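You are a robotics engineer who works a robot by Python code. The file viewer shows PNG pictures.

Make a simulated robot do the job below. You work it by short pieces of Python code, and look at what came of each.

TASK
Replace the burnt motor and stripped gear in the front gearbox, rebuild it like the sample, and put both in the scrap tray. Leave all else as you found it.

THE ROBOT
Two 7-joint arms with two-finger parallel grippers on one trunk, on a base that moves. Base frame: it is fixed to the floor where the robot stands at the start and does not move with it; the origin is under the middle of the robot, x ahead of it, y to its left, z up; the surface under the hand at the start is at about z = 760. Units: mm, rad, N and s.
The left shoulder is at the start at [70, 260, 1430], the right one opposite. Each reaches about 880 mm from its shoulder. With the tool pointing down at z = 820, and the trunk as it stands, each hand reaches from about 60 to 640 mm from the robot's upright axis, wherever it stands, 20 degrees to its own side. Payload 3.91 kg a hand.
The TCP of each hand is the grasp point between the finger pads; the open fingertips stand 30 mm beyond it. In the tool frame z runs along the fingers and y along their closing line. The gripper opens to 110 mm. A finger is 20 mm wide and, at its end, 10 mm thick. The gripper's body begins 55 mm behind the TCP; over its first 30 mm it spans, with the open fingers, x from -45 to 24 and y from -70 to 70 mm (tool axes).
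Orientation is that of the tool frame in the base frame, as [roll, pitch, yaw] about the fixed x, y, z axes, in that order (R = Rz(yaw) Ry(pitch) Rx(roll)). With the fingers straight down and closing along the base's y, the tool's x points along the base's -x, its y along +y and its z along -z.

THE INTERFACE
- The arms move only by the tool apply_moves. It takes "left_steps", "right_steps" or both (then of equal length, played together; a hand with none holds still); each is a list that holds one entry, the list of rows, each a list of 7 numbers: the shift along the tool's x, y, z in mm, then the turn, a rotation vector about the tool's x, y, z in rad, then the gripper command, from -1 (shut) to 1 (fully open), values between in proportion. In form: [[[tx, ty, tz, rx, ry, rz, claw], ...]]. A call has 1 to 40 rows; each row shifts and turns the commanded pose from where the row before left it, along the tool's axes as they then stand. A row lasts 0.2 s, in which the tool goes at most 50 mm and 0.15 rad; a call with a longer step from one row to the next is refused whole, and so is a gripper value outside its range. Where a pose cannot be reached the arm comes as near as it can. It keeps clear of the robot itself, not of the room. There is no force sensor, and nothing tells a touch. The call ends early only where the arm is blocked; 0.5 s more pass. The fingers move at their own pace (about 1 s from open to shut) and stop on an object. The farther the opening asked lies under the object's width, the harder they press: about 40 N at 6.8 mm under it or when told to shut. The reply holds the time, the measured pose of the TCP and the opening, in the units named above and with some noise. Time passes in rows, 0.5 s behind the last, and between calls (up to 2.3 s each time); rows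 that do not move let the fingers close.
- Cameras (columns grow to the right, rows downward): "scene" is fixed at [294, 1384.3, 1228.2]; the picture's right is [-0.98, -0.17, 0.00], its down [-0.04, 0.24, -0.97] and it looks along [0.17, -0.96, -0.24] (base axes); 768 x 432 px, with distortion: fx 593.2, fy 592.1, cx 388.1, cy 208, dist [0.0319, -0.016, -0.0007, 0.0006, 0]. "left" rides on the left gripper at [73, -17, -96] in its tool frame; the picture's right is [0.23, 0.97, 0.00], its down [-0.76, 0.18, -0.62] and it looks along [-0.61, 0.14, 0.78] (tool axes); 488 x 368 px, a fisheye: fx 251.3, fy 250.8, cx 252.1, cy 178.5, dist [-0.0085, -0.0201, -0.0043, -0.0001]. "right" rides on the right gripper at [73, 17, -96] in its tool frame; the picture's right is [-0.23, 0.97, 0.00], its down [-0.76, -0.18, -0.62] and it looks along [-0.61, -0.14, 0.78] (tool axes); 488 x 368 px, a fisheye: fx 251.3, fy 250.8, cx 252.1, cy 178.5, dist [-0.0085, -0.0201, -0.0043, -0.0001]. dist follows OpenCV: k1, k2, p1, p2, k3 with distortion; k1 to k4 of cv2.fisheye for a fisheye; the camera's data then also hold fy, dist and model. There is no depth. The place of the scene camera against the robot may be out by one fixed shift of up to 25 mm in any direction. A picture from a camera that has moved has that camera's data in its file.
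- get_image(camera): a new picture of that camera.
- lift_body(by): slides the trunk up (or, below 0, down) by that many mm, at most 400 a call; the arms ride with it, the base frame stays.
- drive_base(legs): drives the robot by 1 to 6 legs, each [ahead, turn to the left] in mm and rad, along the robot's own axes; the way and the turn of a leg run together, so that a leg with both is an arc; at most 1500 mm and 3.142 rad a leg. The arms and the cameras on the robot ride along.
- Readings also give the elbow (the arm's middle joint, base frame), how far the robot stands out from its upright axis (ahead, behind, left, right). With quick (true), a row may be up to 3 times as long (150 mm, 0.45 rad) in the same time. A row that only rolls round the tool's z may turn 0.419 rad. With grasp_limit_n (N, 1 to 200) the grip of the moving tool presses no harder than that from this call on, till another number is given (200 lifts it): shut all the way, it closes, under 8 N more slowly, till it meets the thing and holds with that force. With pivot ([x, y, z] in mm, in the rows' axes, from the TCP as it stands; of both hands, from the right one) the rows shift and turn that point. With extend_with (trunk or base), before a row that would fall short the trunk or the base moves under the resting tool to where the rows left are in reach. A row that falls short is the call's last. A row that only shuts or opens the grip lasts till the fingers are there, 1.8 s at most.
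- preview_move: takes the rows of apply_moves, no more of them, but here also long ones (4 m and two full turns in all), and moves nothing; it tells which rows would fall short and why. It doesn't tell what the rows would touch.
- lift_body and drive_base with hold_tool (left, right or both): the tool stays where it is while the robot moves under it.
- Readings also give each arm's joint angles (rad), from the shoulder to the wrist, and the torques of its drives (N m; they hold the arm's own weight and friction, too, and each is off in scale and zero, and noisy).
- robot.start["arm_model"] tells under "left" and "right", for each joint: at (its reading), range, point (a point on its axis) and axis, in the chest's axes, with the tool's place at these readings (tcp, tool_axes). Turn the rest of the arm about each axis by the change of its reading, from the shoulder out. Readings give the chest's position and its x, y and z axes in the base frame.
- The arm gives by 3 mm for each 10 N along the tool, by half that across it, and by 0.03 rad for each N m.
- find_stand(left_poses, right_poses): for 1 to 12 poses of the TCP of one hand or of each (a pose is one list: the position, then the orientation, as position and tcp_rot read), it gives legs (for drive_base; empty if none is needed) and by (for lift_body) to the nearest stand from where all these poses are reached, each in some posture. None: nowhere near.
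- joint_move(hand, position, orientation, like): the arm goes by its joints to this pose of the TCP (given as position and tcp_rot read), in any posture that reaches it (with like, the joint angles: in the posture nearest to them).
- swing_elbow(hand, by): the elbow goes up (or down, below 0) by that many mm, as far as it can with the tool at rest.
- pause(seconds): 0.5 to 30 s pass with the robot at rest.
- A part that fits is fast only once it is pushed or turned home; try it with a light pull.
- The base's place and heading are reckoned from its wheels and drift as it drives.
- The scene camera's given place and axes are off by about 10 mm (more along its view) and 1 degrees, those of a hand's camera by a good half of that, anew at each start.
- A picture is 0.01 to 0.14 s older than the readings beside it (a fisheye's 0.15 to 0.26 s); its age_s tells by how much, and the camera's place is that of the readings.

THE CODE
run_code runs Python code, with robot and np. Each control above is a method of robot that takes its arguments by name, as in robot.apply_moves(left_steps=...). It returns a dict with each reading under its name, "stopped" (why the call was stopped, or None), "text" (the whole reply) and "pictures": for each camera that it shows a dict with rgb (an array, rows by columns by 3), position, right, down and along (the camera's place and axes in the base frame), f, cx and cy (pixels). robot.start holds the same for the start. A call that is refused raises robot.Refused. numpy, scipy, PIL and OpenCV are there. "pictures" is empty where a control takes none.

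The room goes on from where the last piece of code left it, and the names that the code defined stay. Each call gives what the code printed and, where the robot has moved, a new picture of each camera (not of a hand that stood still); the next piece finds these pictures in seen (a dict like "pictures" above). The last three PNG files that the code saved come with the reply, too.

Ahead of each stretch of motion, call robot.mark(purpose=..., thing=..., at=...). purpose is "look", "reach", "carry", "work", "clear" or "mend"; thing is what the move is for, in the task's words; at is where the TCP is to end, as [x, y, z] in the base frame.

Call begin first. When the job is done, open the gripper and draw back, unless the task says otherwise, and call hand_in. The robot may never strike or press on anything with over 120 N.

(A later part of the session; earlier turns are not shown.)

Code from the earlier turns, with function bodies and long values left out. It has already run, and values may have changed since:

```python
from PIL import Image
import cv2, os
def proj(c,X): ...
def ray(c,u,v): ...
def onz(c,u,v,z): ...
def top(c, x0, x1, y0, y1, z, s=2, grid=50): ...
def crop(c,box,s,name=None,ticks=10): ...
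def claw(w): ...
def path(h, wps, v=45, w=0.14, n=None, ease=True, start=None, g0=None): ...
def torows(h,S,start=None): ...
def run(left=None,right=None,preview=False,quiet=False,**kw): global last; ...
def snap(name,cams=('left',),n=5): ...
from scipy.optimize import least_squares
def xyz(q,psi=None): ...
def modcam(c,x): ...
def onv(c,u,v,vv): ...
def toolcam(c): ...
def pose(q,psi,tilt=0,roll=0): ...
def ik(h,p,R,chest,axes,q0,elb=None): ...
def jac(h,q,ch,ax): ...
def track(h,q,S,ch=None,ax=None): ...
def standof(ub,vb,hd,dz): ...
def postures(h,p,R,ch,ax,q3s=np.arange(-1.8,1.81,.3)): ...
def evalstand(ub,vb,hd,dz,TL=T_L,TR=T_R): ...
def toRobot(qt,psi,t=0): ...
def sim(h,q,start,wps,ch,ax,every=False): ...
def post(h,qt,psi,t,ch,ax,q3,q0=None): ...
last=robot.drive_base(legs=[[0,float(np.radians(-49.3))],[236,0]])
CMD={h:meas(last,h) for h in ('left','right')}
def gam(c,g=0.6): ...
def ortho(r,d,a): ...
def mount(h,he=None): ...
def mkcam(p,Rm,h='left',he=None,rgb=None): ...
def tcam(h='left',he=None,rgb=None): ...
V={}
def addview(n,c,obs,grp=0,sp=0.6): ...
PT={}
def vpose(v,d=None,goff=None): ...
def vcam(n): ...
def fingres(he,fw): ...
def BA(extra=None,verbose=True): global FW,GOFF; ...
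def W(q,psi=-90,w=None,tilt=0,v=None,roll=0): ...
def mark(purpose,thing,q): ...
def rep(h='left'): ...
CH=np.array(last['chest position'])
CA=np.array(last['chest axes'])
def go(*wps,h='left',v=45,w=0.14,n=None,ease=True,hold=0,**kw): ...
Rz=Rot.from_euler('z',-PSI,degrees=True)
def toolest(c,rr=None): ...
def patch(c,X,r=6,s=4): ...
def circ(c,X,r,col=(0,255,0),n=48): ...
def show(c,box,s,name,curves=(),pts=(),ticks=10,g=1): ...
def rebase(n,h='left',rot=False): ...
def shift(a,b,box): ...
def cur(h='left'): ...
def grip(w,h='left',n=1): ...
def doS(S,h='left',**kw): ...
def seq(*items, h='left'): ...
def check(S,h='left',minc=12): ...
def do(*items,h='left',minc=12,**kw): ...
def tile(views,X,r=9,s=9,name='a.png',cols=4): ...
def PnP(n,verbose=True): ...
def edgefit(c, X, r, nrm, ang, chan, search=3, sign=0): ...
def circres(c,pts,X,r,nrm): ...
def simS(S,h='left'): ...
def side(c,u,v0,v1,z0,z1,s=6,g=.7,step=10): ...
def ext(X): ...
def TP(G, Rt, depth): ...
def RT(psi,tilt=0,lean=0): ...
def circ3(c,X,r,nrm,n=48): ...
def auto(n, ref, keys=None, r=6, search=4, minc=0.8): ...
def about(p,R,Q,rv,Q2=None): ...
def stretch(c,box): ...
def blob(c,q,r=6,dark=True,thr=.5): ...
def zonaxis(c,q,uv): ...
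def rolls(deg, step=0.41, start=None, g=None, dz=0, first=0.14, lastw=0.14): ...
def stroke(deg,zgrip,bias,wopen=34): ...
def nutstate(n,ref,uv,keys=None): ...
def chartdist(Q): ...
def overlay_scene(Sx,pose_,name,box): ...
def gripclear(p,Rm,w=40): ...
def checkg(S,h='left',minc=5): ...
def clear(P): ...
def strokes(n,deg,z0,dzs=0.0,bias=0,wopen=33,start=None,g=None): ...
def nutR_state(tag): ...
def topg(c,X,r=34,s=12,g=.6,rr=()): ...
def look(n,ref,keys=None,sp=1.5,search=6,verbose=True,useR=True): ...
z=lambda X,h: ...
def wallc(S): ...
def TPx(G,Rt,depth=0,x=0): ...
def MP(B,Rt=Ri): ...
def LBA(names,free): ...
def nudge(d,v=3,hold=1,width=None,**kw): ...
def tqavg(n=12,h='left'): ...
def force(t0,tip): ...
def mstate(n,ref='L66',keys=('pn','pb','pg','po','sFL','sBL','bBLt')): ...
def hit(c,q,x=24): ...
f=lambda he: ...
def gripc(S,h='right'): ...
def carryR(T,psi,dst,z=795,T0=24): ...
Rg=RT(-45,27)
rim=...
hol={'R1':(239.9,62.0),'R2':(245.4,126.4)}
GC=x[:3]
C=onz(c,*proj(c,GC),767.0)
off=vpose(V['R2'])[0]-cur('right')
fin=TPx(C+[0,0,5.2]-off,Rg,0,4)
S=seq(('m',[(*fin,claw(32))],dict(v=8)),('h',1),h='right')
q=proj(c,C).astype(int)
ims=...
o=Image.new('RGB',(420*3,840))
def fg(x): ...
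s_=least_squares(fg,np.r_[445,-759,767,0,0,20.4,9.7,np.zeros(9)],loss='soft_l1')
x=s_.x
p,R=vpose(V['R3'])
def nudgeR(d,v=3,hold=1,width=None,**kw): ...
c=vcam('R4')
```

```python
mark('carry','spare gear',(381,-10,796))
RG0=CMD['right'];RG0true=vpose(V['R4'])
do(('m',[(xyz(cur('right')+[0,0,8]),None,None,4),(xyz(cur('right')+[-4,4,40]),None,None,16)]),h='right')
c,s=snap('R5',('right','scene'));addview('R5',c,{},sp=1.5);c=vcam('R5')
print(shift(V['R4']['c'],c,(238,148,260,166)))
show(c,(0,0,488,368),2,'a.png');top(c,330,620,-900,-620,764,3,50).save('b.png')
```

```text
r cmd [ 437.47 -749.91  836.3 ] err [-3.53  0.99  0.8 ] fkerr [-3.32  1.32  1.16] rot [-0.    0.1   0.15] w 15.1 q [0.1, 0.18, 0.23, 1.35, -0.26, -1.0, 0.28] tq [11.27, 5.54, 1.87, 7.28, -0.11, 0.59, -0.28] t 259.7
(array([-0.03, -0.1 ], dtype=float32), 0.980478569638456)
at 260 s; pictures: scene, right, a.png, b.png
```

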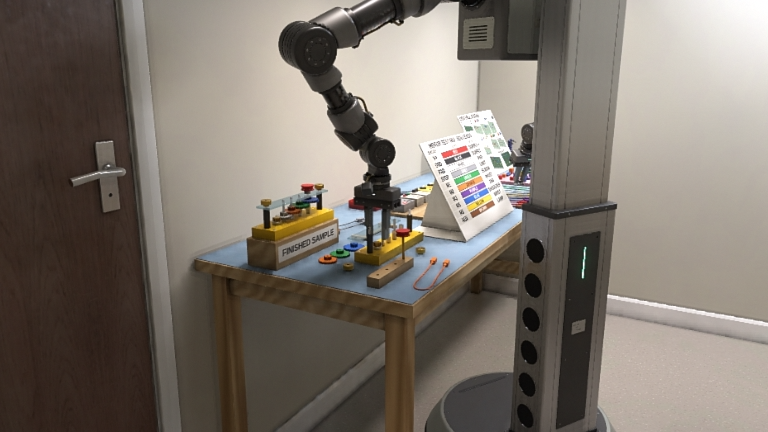

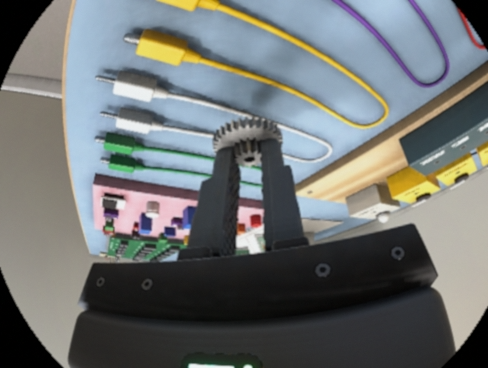

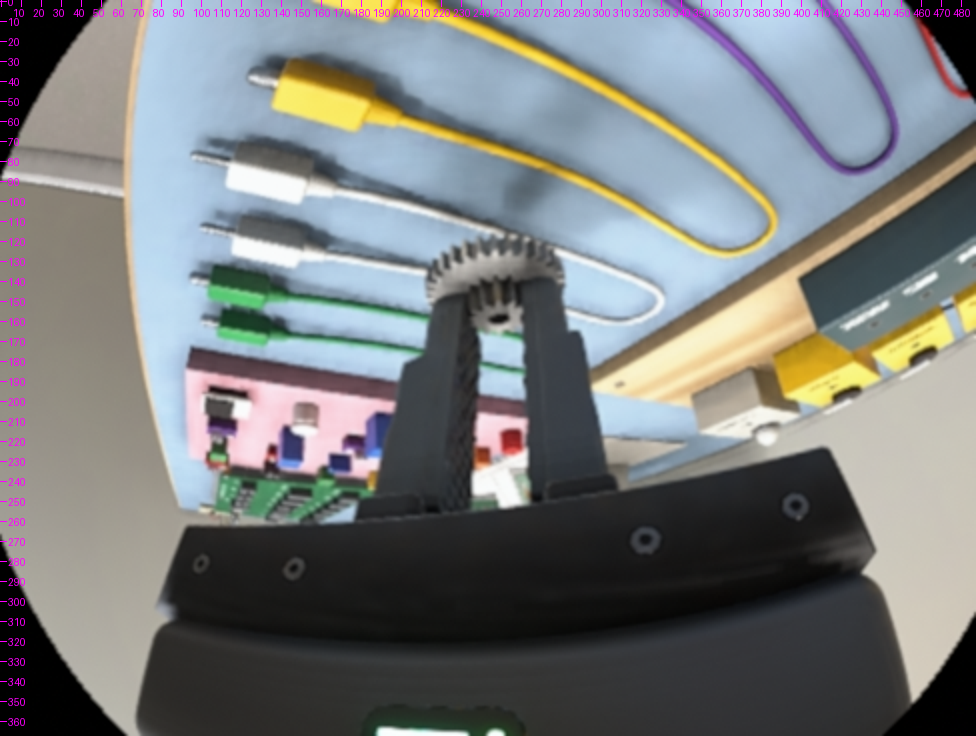

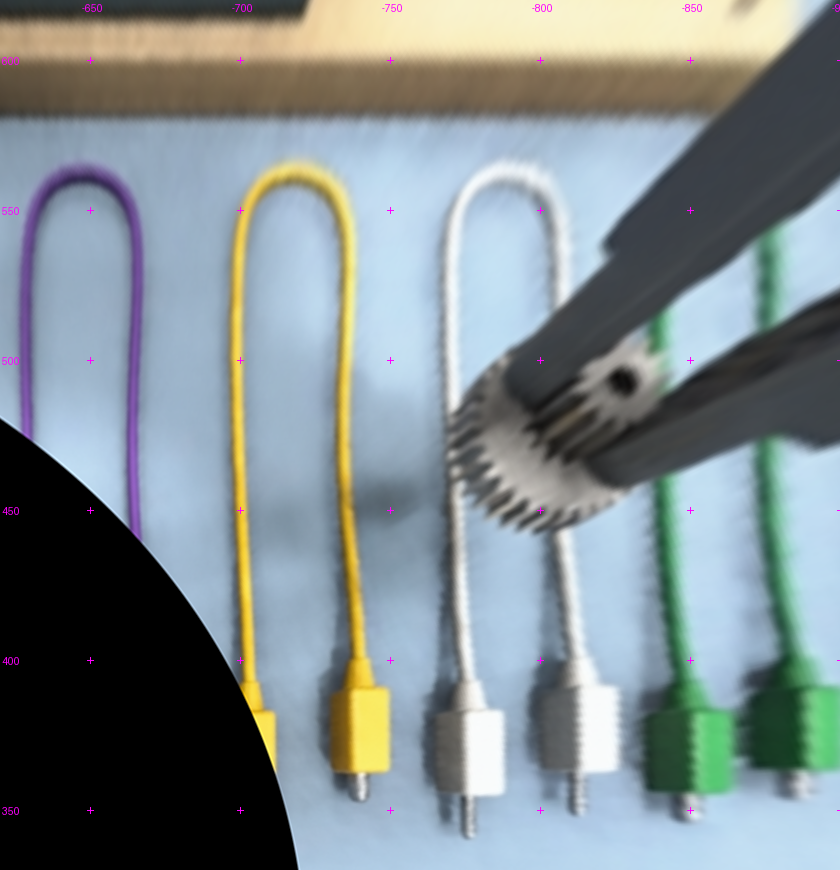

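```python
CMD['right']=(xyz(cur('right')+[-3.0,1.0,0.9]),CMD['right'][1])
p,R=RG0true;gbT=R.T@(onz(vcam('R4'),249.2,158.8,775.2)-[0,0,15.2]-p);print(gbT)
def GP(B,psi,T): 
    Rt=RT(psi,T);return xyz(np.array(B)-Rt.apply(gbT)),Rz.inv()*Rt
HO=np.array([388,-4,760.])
def mk(psi,T,HO): return seq(('m',[W((400,-690,860),-35,tilt=27),W((338,-560,870),-15,tilt=27),W((330,-400,878),5,tilt=27),W((338,-200,880),27,tilt=27),W((352,-75,868),psi-4,tilt=T),(*GP(HO+[-6,-6,45],psi,T),None,40),(*GP(HO+[0,0,14],psi,T),None,20)],dict(v=48)),('h',1),h='right')
for psi,T in [(45,29),(45,31),(50,29)]:
    S=mk(psi,T,HO);S2=S+path('right',[GP(HO+[0,0,-4],psi,T)],start=S[-1][:2],v=6)
    o=track('right',last['right_joint angles'],S2,CH,CA)
    print(psi,T,gripc(S2).tolist(),round(min(clear(P) for _,P,_ in o)),robot.preview_move(right_steps=[torows('right',S2)])['text'][:100])
```

```text
[ 9.25  0.24 37.15]
45 29 [126.0, 112.0, 96.0, 72.0, 48.0, 46.0, 51.0, 54.0, 53.0, 50.0, 48.0, 45.0, 41.0, 34.0, 27.0, 20.0, 29.0, 27.0, 23.0, 23.0, 22.0, 19.0, 16.0, 15.0] 77 every row is in reach
45 31 [126.0, 112.0, 96.0, 72.0, 48.0, 46.0, 51.0, 54.0, 53.0, 50.0, 48.0, 45.0, 41.0, 34.0, 28.0, 20.0, 29.0, 27.0, 24.0, 24.0, 22.0, 19.0, 17.0, 15.0] 78 every row is in reach
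50 29 [126.0, 112.0, 96.0, 72.0, 48.0, 46.0, 51.0, 54.0, 53.0, 50.0, 48.0, 45.0, 41.0, 34.0, 28.0, 21.0, 28.0, 26.0, 20.0, 20.0, 19.0, 16.0, 13.0, 12.0] 72 every row is in reach
at 260 s; pictures: scene
```

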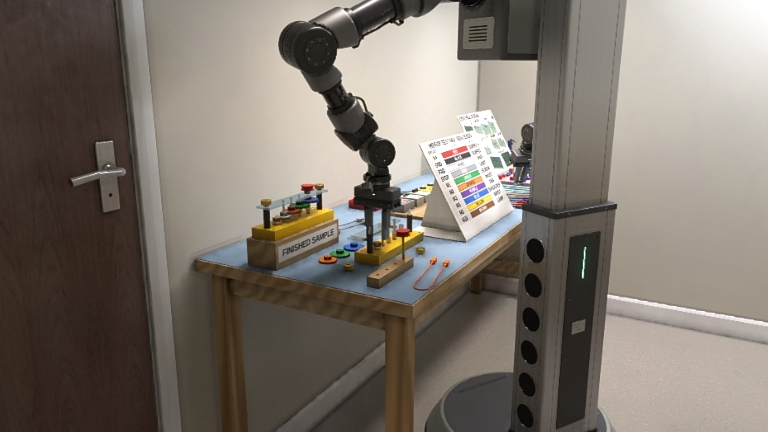

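```python
S=mk(45,29,HO);check(S,'right');doS(S,'right')
c,s=snap('R6',('right','scene'));addview('R6',c,{},sp=2.5);c=vcam('R6')
print(vpose(V['R6'])[0]-cur('right'),shift(V['R4']['c'],c,(238,148,260,166)))
show(c,(0,0,488,368),2,'a.png',pts=PT);crop(s,(390,150,520,270),8,'b.png')
```

```text
r cmd [381.15 -11.19 810.98] err [ 0.43  0.6  -0.78] fkerr [-1.11  1.01 -0.77] rot [-0.1  -0.08  0.34] w 15.1 q [-0.23, -0.11, -1.32, 1.34, 0.32, -0.84, -0.38] tq [-2.85, -9.21, -1.09, 7.32, -0.64, 0.54, -0.22] t 265.2
[-0.16  0.42 -0.66] (array([0.13, 0.19], dtype=float32), 0.8345156359863017)
at 265 s; pictures: scene, right, a.png, b.png
```

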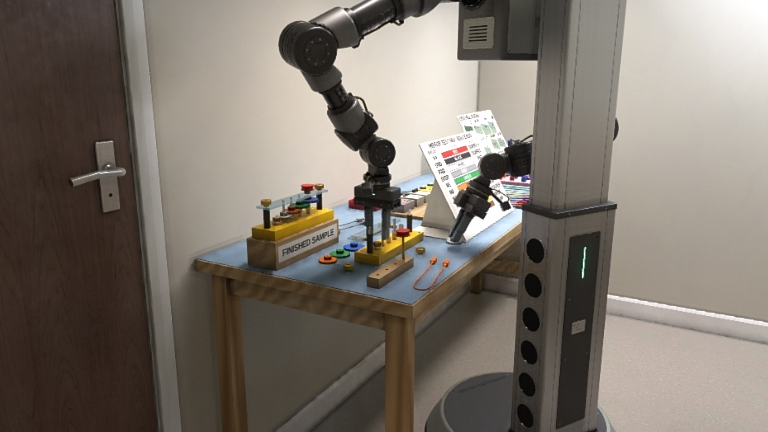

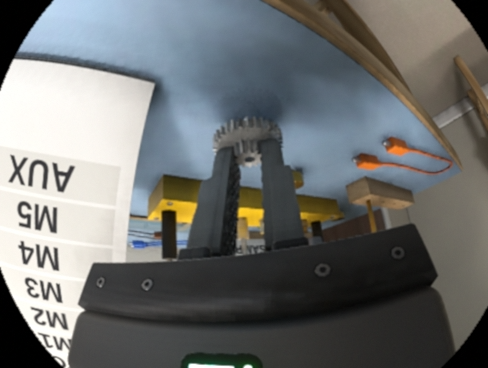

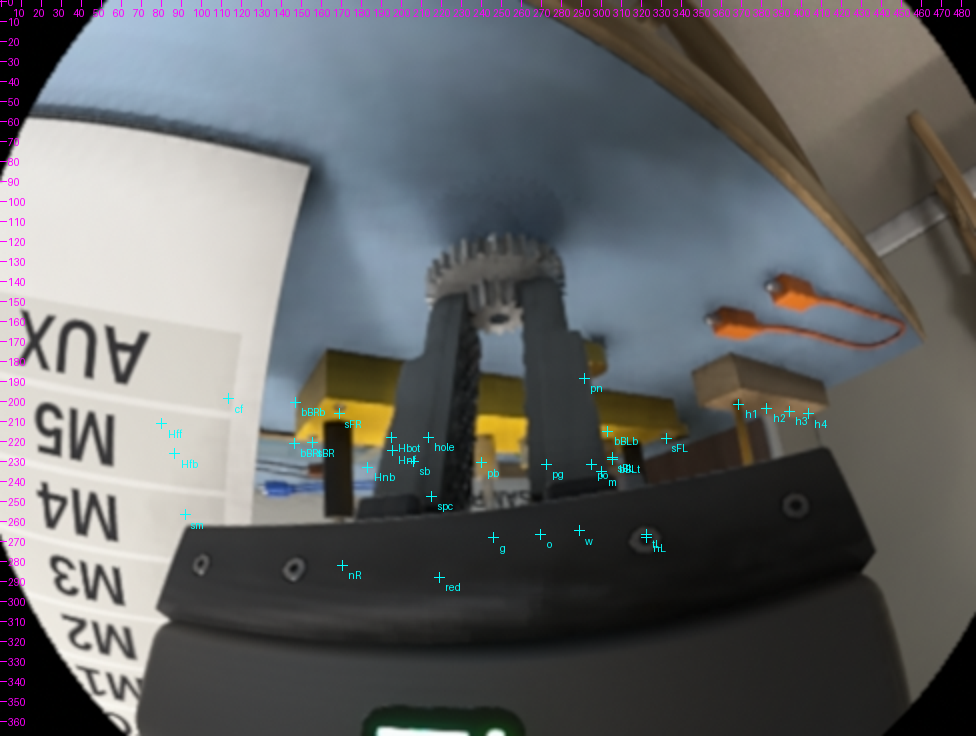

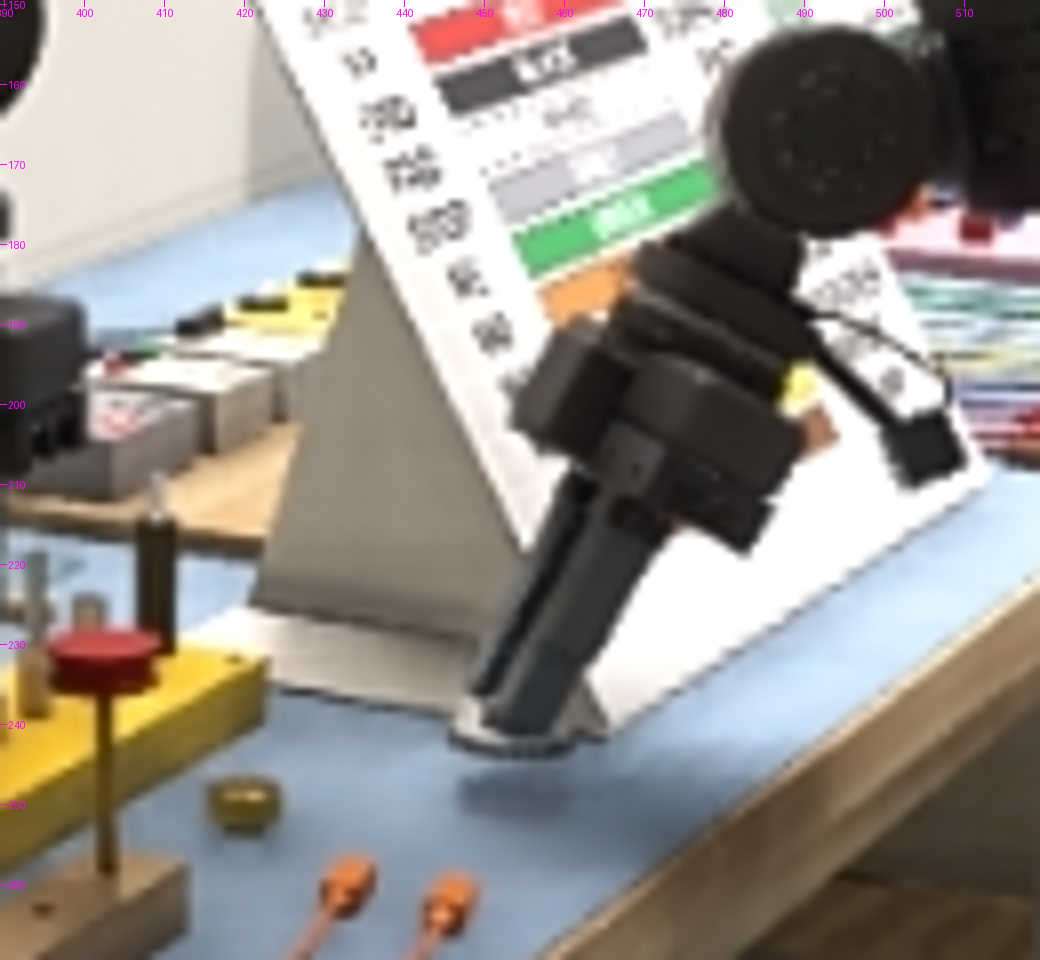

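```python
do(('m',[GP(HO+[0,0,0.2],45,29)],dict(v=5)),('h',1),('g',32),('h',1),h='right')
c,=snap('R7',('right',));addview('R7',c,{},sp=2.5);print(shift(V['R4']['c'],c,(238,148,260,166)))
show(vcam('R7'),(200,105,300,190),8,'b.png',g=1,ticks=5)
mark('clear','spare gear',(335,-330,900))
SR=seq(('m',[(*GP(HO+[-8,-8,30],45,29),None,24),W((352,-75,868),41,tilt=29),W((338,-200,885),27,tilt=27),W((335,-330,900),12,60,tilt=25)],dict(v=48)),h='right')
SL=seq(('h',1),('m',[W((526.9,170.7,890),-90,40,v=24),W((500,135,892),-90,50),W((440,60,870),-90,58),W((389,-3,830),-90,58,v=36),W((388.5,-3.5,815),-90,58,v=14)],dict(v=44)),('h',1))
print(len(SR),len(SL),[round(float(np.linalg.norm(a[0]-b[0]))) for a,b in zip(SL,SR+[SR[-1]]*9)],gripc(SR),gripc(SL,'left'))
o=track('left',last['left_joint angles'],SL,CH,CA);print([round(clear(P)) for _,P,_ in o],np.round(o[-1][0],2))
r=run(left=SL,right=SR,preview=True)
```

```text
r cmd [381.15 -11.19 797.18] err [-0.84 -0.01  0.32] fkerr [-1.05  1.28 -0.03] rot [-0.09 -0.03  0.33] w 32.0 q [-0.23, -0.12, -1.31, 1.28, 0.3, -0.8, -0.36] tq [-2.33, -10.36, -1.81, 6.91, -0.53, 0.61, -0.3] t 266.9
(array([-0.53, -0.49], dtype=float32), 0.9412058337813405)
10 12 [240, 247, 282, 293, 290, 290, 294, 309, 327, 340, 342, 342] [22. 24. 19. 29. 36. 43. 49. 53. 57. 60.] [190. 190. 189. 170. 137. 105.  75.  55.  41.  36.  33.  33.]
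[187, 187, 191, 175, 147, 123, 102, 88, 71, 67, 67, 67] [ 0.16  0.68 -1.59  1.97 -0.49 -1.26  1.03]
12 rows every row is in reach
at 267 s; pictures: scene, right, b.png
```

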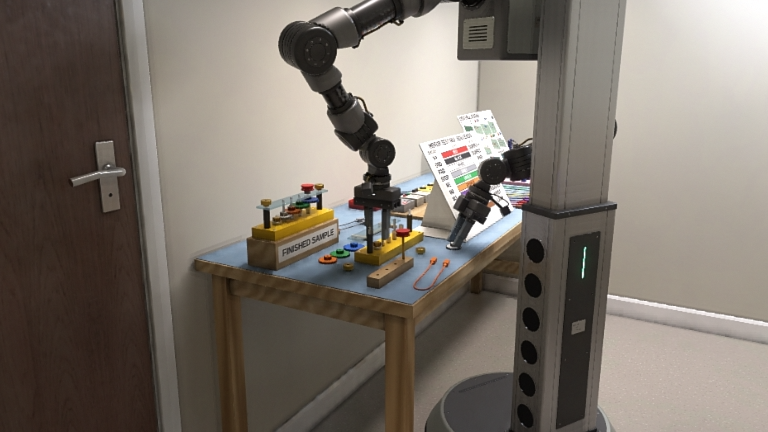

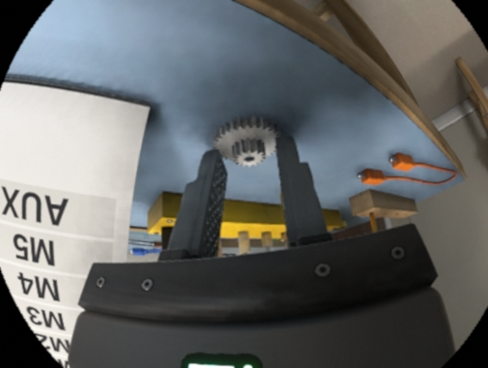

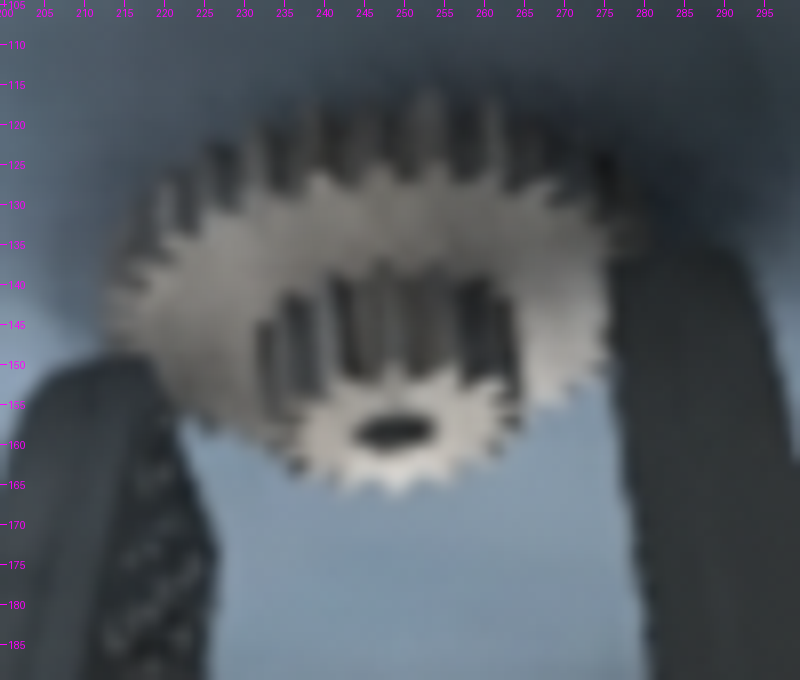

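```python
mark('reach','spare gear',(388,-4,790))
r=run(left=SL,right=SR,quiet=True);rep('left');rep('right');print(r['stopped'])
c,=snap('L84');addview('L84',c,{},sp=1.5);c=vcam('L84');print(vpose(V['L84'])[0]-cur())
show(c,(0,0,488,368),2,'a.png',[circ(c,HO+[0,0,5],21)],pts=PT)
```

```text
l cmd [388.5  -3.5 815. ] err [ 1.25  0.56 -1.3 ] fkerr [-0.35  1.86 -3.27] rot [-0.32 -0.32  0.12] w 58.5 q [0.16, 0.69, -1.63, 1.97, -0.38, -1.25, 0.95] tq [2.26, 2.19, 1.47, 8.63, 0.08, -0.04, 0.06] t 269.8
r cmd [ 335. -330.  900.] err [-1.07 -0.31 -1.9 ] fkerr [-1.35  0.72 -2.38] rot [0.12 0.09 0.08] w 59.6 q [-0.26, 0.54, -1.02, 2.16, 0.25, -1.15, 0.12] tq [-0.32, 3.53, 1.19, 7.41, -0.12, 0.63, -0.34] t 269.8
None
[ 0.41  1.37 -2.94]
at 270 s; pictures: scene, right, left, a.png
```

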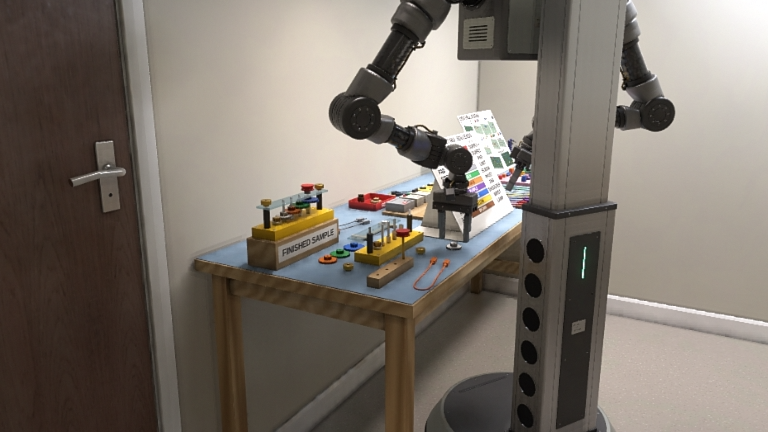

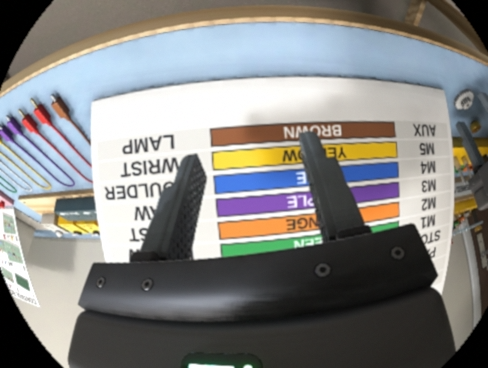

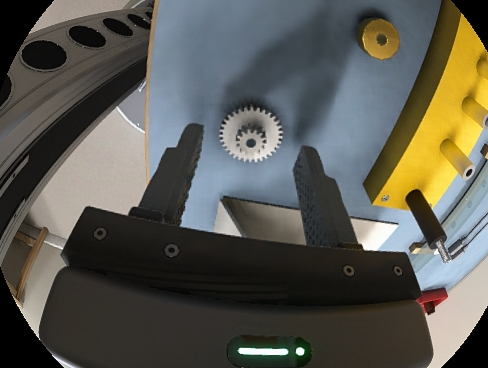

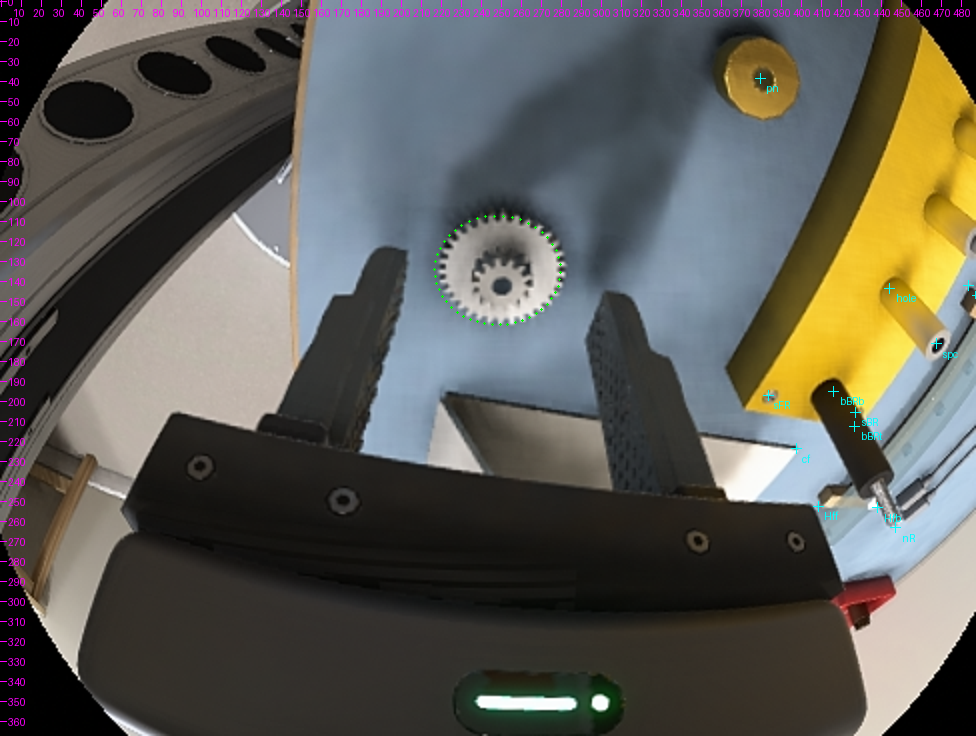

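```python
c=V['L84']['c']
V['L84']['obs']={'pn':blob(c,(381.3,39),8),'sFR':(384.8,197.5,.6),'spc':blob(c,(468.3,171.5),4)+(.6,),'cf':(398.7,222.7,.8)}
PnP('L84');c=vcam('L84');V['L84']['obs']['pw']=blob(c,(250.3,142.7),7);PT['pw']=onz(c,*V['L84']['obs']['pw'],774.6);off=vpose(V['L84'])[0]-cur();print(PT['pw'],off)
tgt=np.r_[PT['pw'][:2],790.6]-off*[1,1,0.6]
do(('m',[W(tgt,-90,55)],dict(v=8)),('h',1))
c=look('L85','L84',verbose=True)
show(c,(180,90,330,210),6,'a.png',[circ(c,[*PT['pw'][:2],765],21)],pts=PT)
```

```text
L84 pose [387.97  -2.46 811.72] d [-0.94 -0.33 -0.33 -0.48 -0.05  0.16] res {'pn': [-0.1, 0.2], 'sFR': [-0.1, -0.2], 'spc': [0.6, -0.5], 'cf': [-0.3, 1.2]}
[388.36  -2.99 774.6 ] [-0.53  1.04 -3.28]
l cmd [388.89  -4.03 792.57] err [ 1.13 -1.44 -0.37] fkerr [-0.36 -0.01 -1.12] rot [-0.3  -0.32  0.1 ] w 55.4 q [0.18, 0.66, -1.68, 1.89, -0.31, -1.2, 0.91] tq [1.7, 2.06, 1.57, 8.72, 0.03, 0.03, 0.11] t 271.1
L85 pose [387.75  -4.71 791.14] d [-1.42 -0.05 -0.5  -0.11 -0.17 -0.52] res {'pn': [0.0, 0.0], 'sFR': [-0.1, -0.2], 'cf': [-0.4, 1.2], 'pw': [-0.0, -0.1]}
L85 true [387.75  -4.71 791.14] true-cmd [-1.14 -0.68 -1.43] rot [-0.22 -0.24 -0.04] nobs 4
at 271 s; pictures: scene, left, a.png
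```

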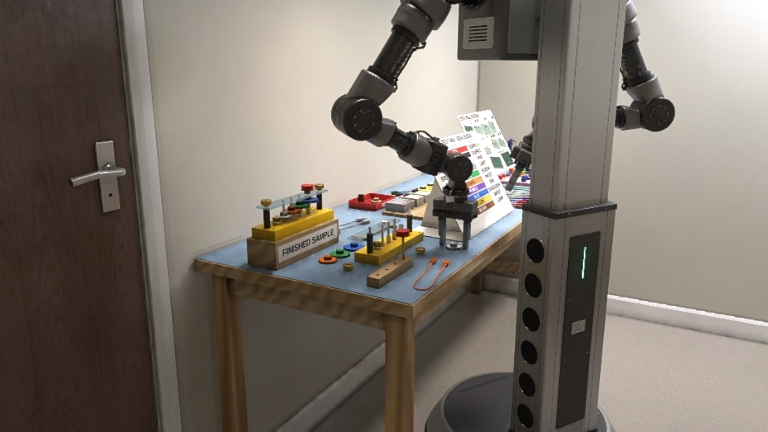

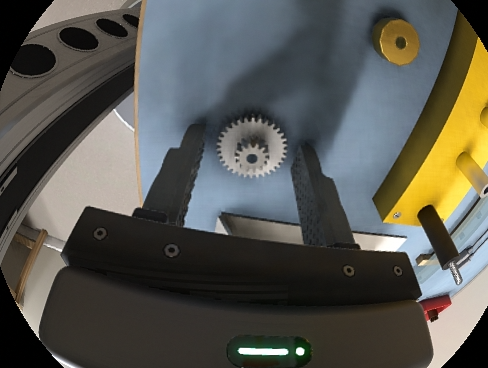

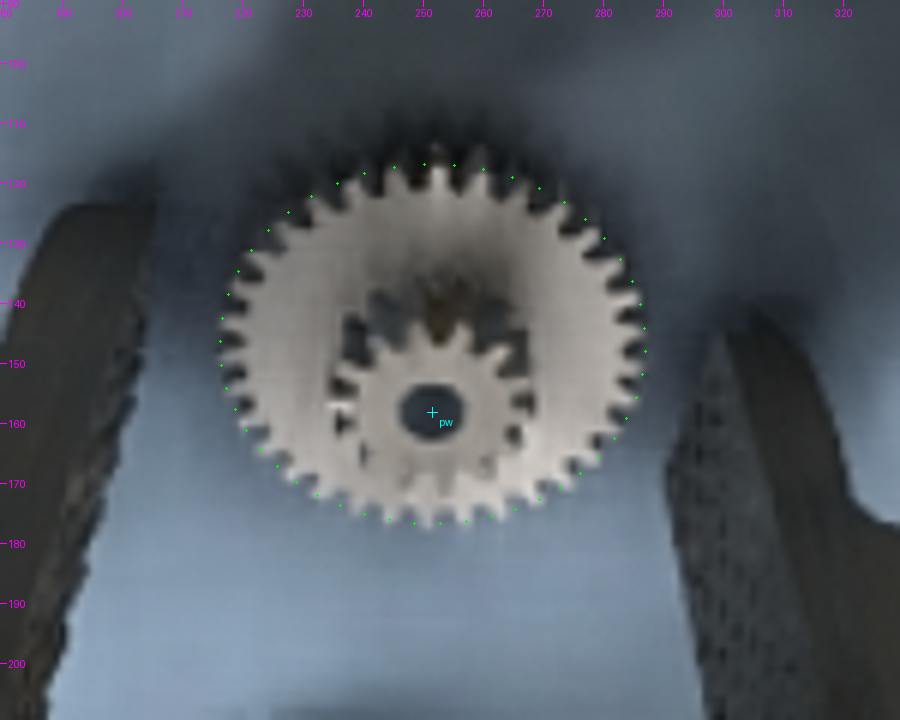

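```python
do(('m',[W(cur()+[0.6,1.4,-1.2],-90,50)],dict(v=8)),('g',0),('h',1))
c=look('L86','L85',['pn','sFR','cf'],verbose=False)
def inhand(n,ztop,q0=(250,160)):
    c=vcam(n);p,R=vpose(V[n]);q=blob(c,q0,9);q=blob(c,q,8);T=onz(c,*q,ztop);n_=R.T@[0,0,1.];top_=R.T@(T-p)
    print('hole px',np.round(q,2),'top in tool',top_);return dict(q=q,top=top_,bot=top_-14.8*n_,n=n_)
IH=inhand('L86',774.6)
def GT(B,IH,psi=-90):
    Rt=RT(psi);return xyz(np.array(B)-Rt.apply(IH['bot'])),Rz.inv()*Rt
mark('carry','spare gear',(526.2,141.5,823))
PW=np.array([*PT['w'][:2],0])
S=seq(('m',[W(cur()+[0,0,14],-90,v=12),W((410,25,850),-90),W((480,105,884),-90),(*GT(PW+[0.8,0.8,856],IH),None,30),(*GT(PW+[0.8,0.8,845],IH),None,6)],dict(v=42)),('h',1))
check(S);print(gripc(S,'left'));doS(S)
c=look('L87','L53',['pn','pb','pg','po','sFL','sBL'],verbose=True);p,R=vpose(V['L87'])
print('gear bottom',p+R@IH['bot'],'pin',PT['w'],blob(c,IH['q'],8))
show(c,(180,60,330,210),6,'a.png',pts=PT)
```

```text
l cmd [389.49  -2.63 791.37] err [ 0.07 -2.05 -0.07] fkerr [-1.53 -0.2  -1.45] rot [-0.28 -0.28  0.09] w 37.1 q [0.18, 0.66, -1.69, 1.88, -0.3, -1.19, 0.91] tq [2.31, 1.92, 0.95, 8.11, 0.09, 0.0, 0.09] t 272.5
L86 true [388.31  -4.3  790.07] true-cmd [-1.18 -1.67 -1.29] rot [-0.22 -0.22 -0.05] nobs 3
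hole px [250.34 160.08] top in tool [ 1.08 -0.03 15.47]
[ 25.  33.  52.  74. 103. 130. 148. 160. 160. 160. 160.]
l cmd [527.07 141.15 875.27] err [ 0.79  0.02 -0.47] fkerr [-2.57  2.15 -1.26] rot [-0.29 -0.22  0.03] w 37.1 q [0.16, 1.23, -1.44, 2.11, -0.42, -0.85, 0.82] tq [1.75, 8.09, 2.53, 6.29, 0.16, -0.06, 0.02] t 274.8
L87 pose [526.35 141.57 875.55] d [ 0.47 -0.93  1.19 -0.15  0.01  0.44] res {'pn': [-0.0, 0.0], 'pb': [0.1, 0.1], 'pg': [0.0, -0.0], 'sFL': [-0.3, 0.1], 'sBL': [0.4, 0.4], 'po': [-0.1, -0.2]}
L87 true [526.35 141.57 875.55] true-cmd [-0.73  0.42  0.28] rot [-0.26 -0.2  -0.04] nobs 6
gear bottom [526.36 142.57 845.28] pin [526.18 141.49 841.33] (250.24685823658297, 159.88112783280386)
at 275 s; pictures: scene, left, a.png
```

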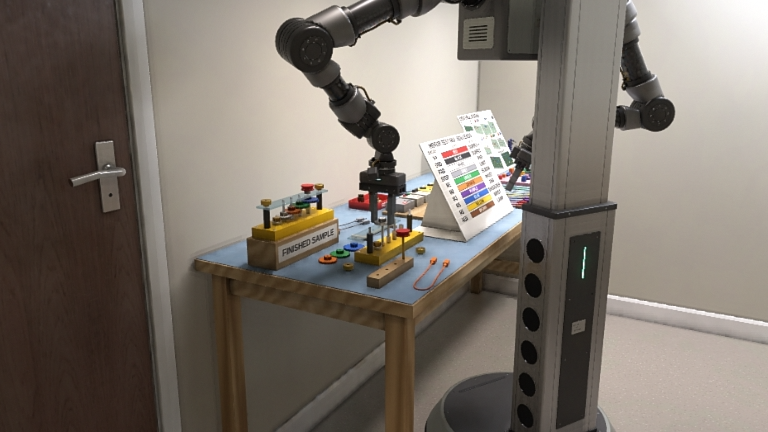

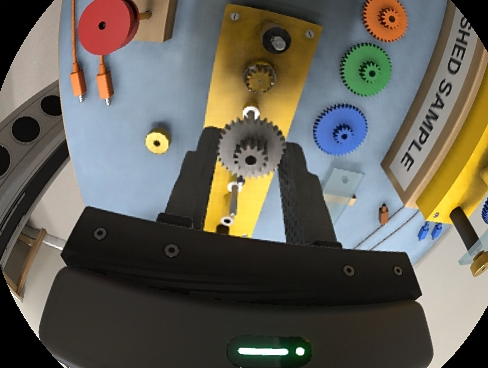

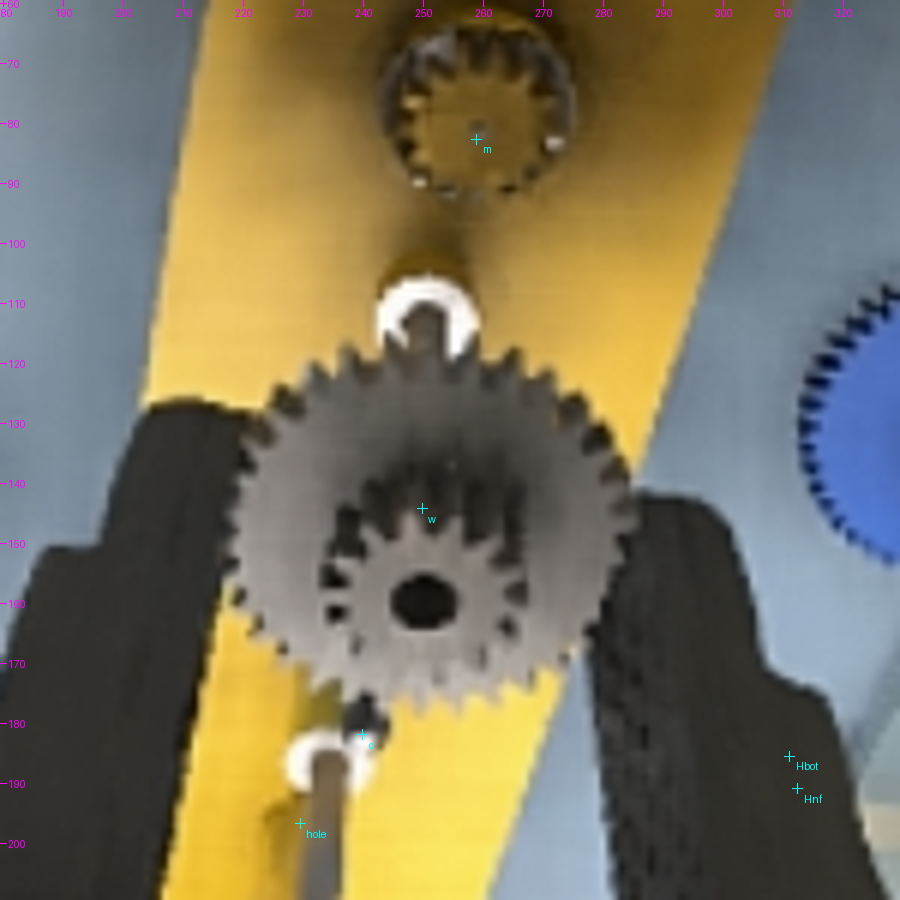

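```python
def phase(c,C,N,r,arcs=((0,360),),ret=False):
    # angle (deg, from +u toward +v) of a tooth centre, from the colour's likeness to the gear face along the pitch circle
    a=np.radians(np.concatenate([np.arange(a0,a1,1.) for a0,a1 in arcs]))
    def samp(rr): 
        q=proj(c,np.stack([C[0]+rr*np.cos(a),C[1]+rr*np.sin(a),np.full_like(a,C[2])],-1)).astype(np.float32)
        return cv2.remap(c['rgb'].astype(np.float32),q[None,:,0],q[None,:,1],cv2.INTER_CUBIC)[0]
    d=-np.linalg.norm(samp(r)-samp(r-2.8),axis=1);d-=np.convolve(np.pad(d,(int(180/N),)*2,'edge'),np.ones(2*int(180/N)+1)/(2*int(180/N)+1),'valid')
    z=(d*np.exp(1j*N*a)).mean();return round(float(np.degrees(np.angle(z))/N),2),round(float(abs(z)/d.std()),2)
c=vcam('L87');p,R=vpose(V['L87']);Cw=p+R@(IH['bot']+5.2*IH['n']);Tw=p+R@IH['top']
print('white wheel',[phase(c,Cw,32,20,a) for a in [((45,135),),((225,315),)]],'pinion',phase(c,Tw,14,8.75))
c2=vcam('L82');Cm=onz(c2,251.6,138.3,801.0);print(Cm,'motor',phase(c2,Cm,14,8.75),phase(c,onz(c,259,81,801),14,8.75))
a=topg(c,Cw,26,14,1,(20,));b=topg(c2,Cm,26,14,1,(8.75,));o=Image.new('RGB',(a.width*2,a.height));o.paste(b,(0,0));o.paste(a,(a.width,0));o.save('a.png')
# how the train stood at the start
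c3=vcam('L42');print('orange pinion',phase(c3,np.r_[PT['o'][:2],816.5],14,8.75,((-30,60),(120,210))),'green wheel',phase(c3,np.r_[PT['g'][:2],814.5],40,25,((-20,60),(120,200))))
```

```text
white wheel [(0.29, 0.54), (0.37, 0.55)] pinion (7.62, 0.55)
[525.99 170.07 801.  ] motor (12.05, 0.64) (12.82, 0.45)
orange pinion (12.55, 0.27) green wheel (2.69, 0.6)
at 275 s; pictures: a.png
```

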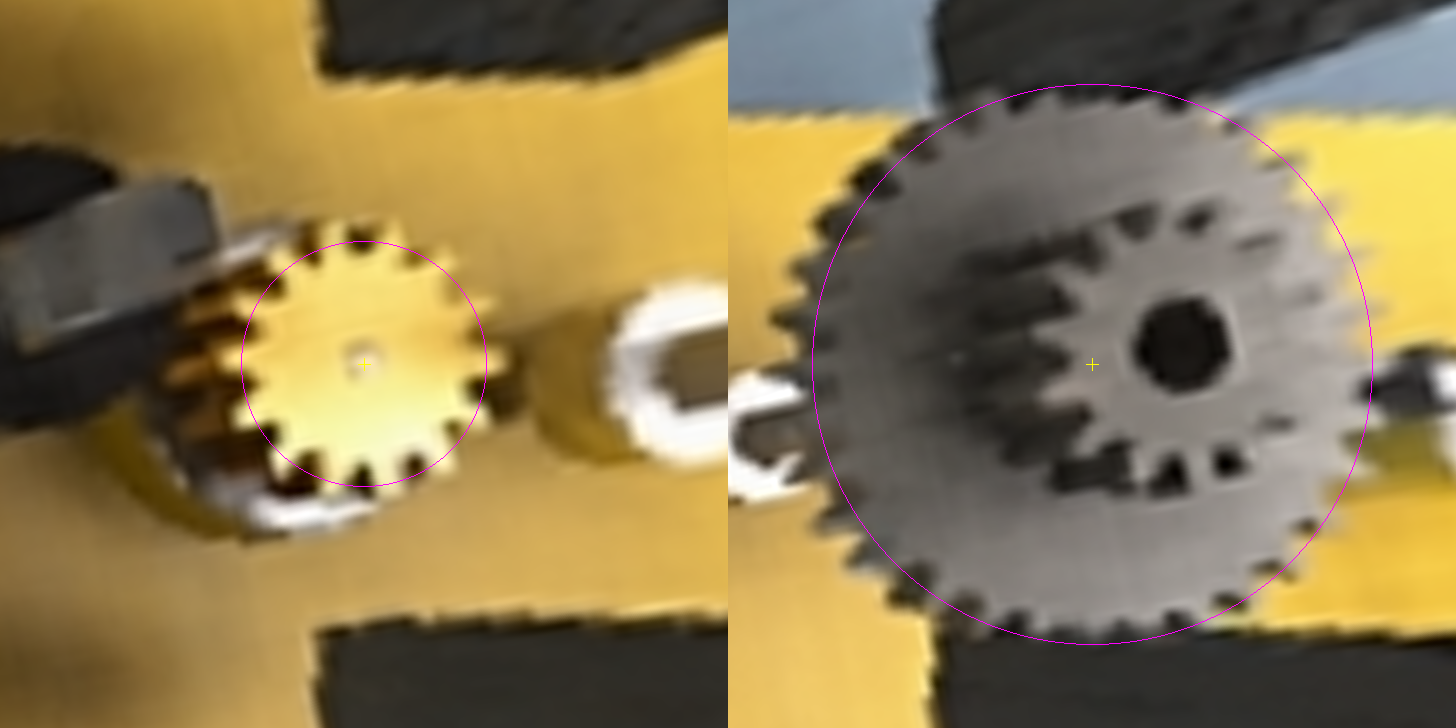

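```python
def meshturn(php,phw,N):
    r=N*1.25/2;P=np.pi*1.25;s1=8.75*np.radians(php-270);s2=-r*np.radians(phw-90)
    e=(s2-s1-P/2+P/2)%P-P/2;return np.degrees(e/r)
dpsi=meshturn(12.4,0.33,32);print(dpsi)
psiW=-90+dpsi
off=vpose(V['L87'])[0]-cur();off=np.array([-0.75,0.1,0]);
def gstate(n,ref,IH,pin,keys=('pn','pb','pg','po','sFL','sBL'),t0=None):
    c=look(n,ref,keys,verbose=False);p,R=vpose(V[n]);q=blob(c,IH['q'],8)
    print('gear bottom',p+R@IH['bot'],'off pin',(p+R@IH['bot']-pin)[:2],'hole px',np.round(np.array(q)-IH['q'],2))
    if t0 is not None: force(t0,IH['bot'])
    show(c,(180,60,330,210),6,'a.png');return c
do(('m',[GT(PW+[0,0,843]-off,IH,psiW)],dict(v=3,w=.06)),('m',[GT(PW+[0,0,835]-off,IH,psiW)],dict(v=2.2)),('h',1))
c=gstate('L88','L87',IH,PW,t0=np.array([1.75,8.09,2.53,6.29,0.16,-0.06,0.02]))
```

```text
5.495000000000044
l cmd [527.13 140.27 865.27] err [ 0.06  0.06 -1.57] fkerr [-1.61  1.15 -1.78] rot [-0.28 -0.36  0.06] w 37.1 q [0.14, 1.21, -1.44, 2.08, -0.4, -0.84, 0.89] tq [1.91, 7.95, 2.82, 6.15, 0.24, -0.07, -0.01] t 276.7
L88 true [526.02 140.04 864.68] true-cmd [-1.11 -0.22 -0.59] rot [-0.24 -0.23 -0.05] nobs 6
gear bottom [525.94 141.05 834.41] off pin [-0.24 -0.45] hole px [-0.04 -0.17]
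force [-0.31  0.24  0.66] res [-0.03 -0.02  0.13 -0.01 -0.01  0.   -0.03]
at 277 s; pictures: scene, left, a.png
```

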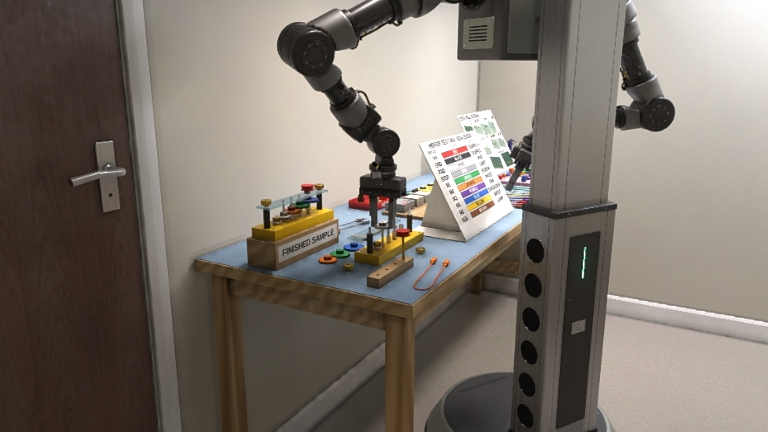

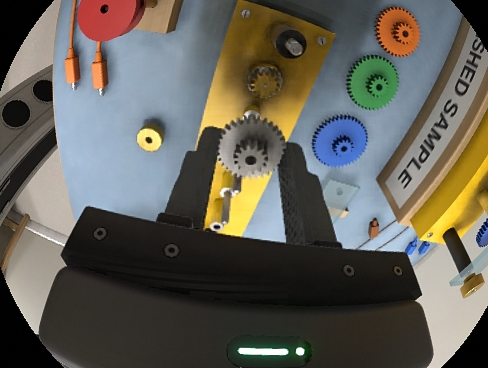

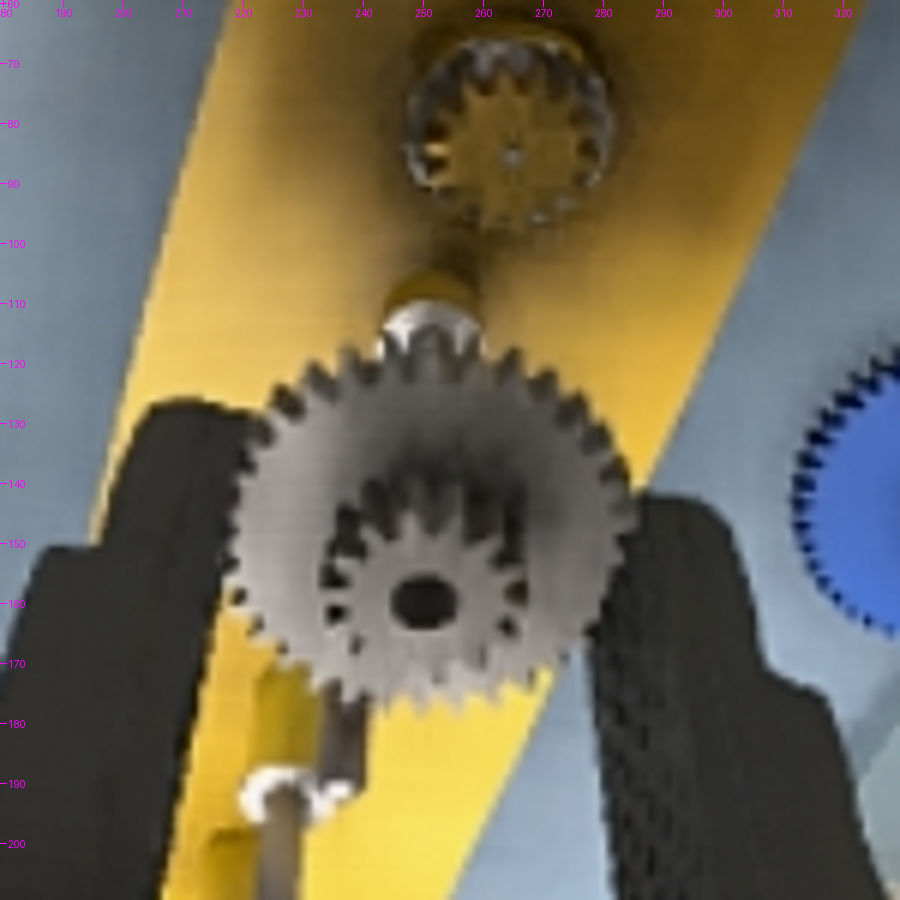

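```python
off=np.array([-1.05,-0.25,0])
do(('m',[(*GT(PW+[0,0,805]-off,IH,psiW),None,7),(*GT(PW+[0,0,793]-off,IH,psiW),None,3)]),('h',1))
c=gstate('L89','L51',IH,PW,t0=np.array([2.2,7.8,2.3,5.6,0.16,-0.05,0.05]))
```

```text
l cmd [527.43 140.62 823.27] err [ 0.14 -0.48  3.13] fkerr [-2.5   1.15  1.34] rot [-0.24 -0.34  0.06] w 37.1 q [0.15, 1.13, -1.49, 1.94, -0.31, -0.79, 0.83] tq [1.06, 6.89, 2.12, 4.82, 0.03, 0.13, 0.06] t 279.0
L89 true [525.95 140.44 824.86] true-cmd [-1.49 -0.17  1.59] rot [-0.17 -0.33 -0.04] nobs 6
gear bottom [525.92 141.48 794.59] off pin [-0.26 -0.01] hole px [ 2.12 -1.64]
force [0.9  0.18 5.19] res [-0.36  0.14  0.44 -0.06  0.    0.01  0.01]
at 279 s; pictures: scene, left, a.png
```

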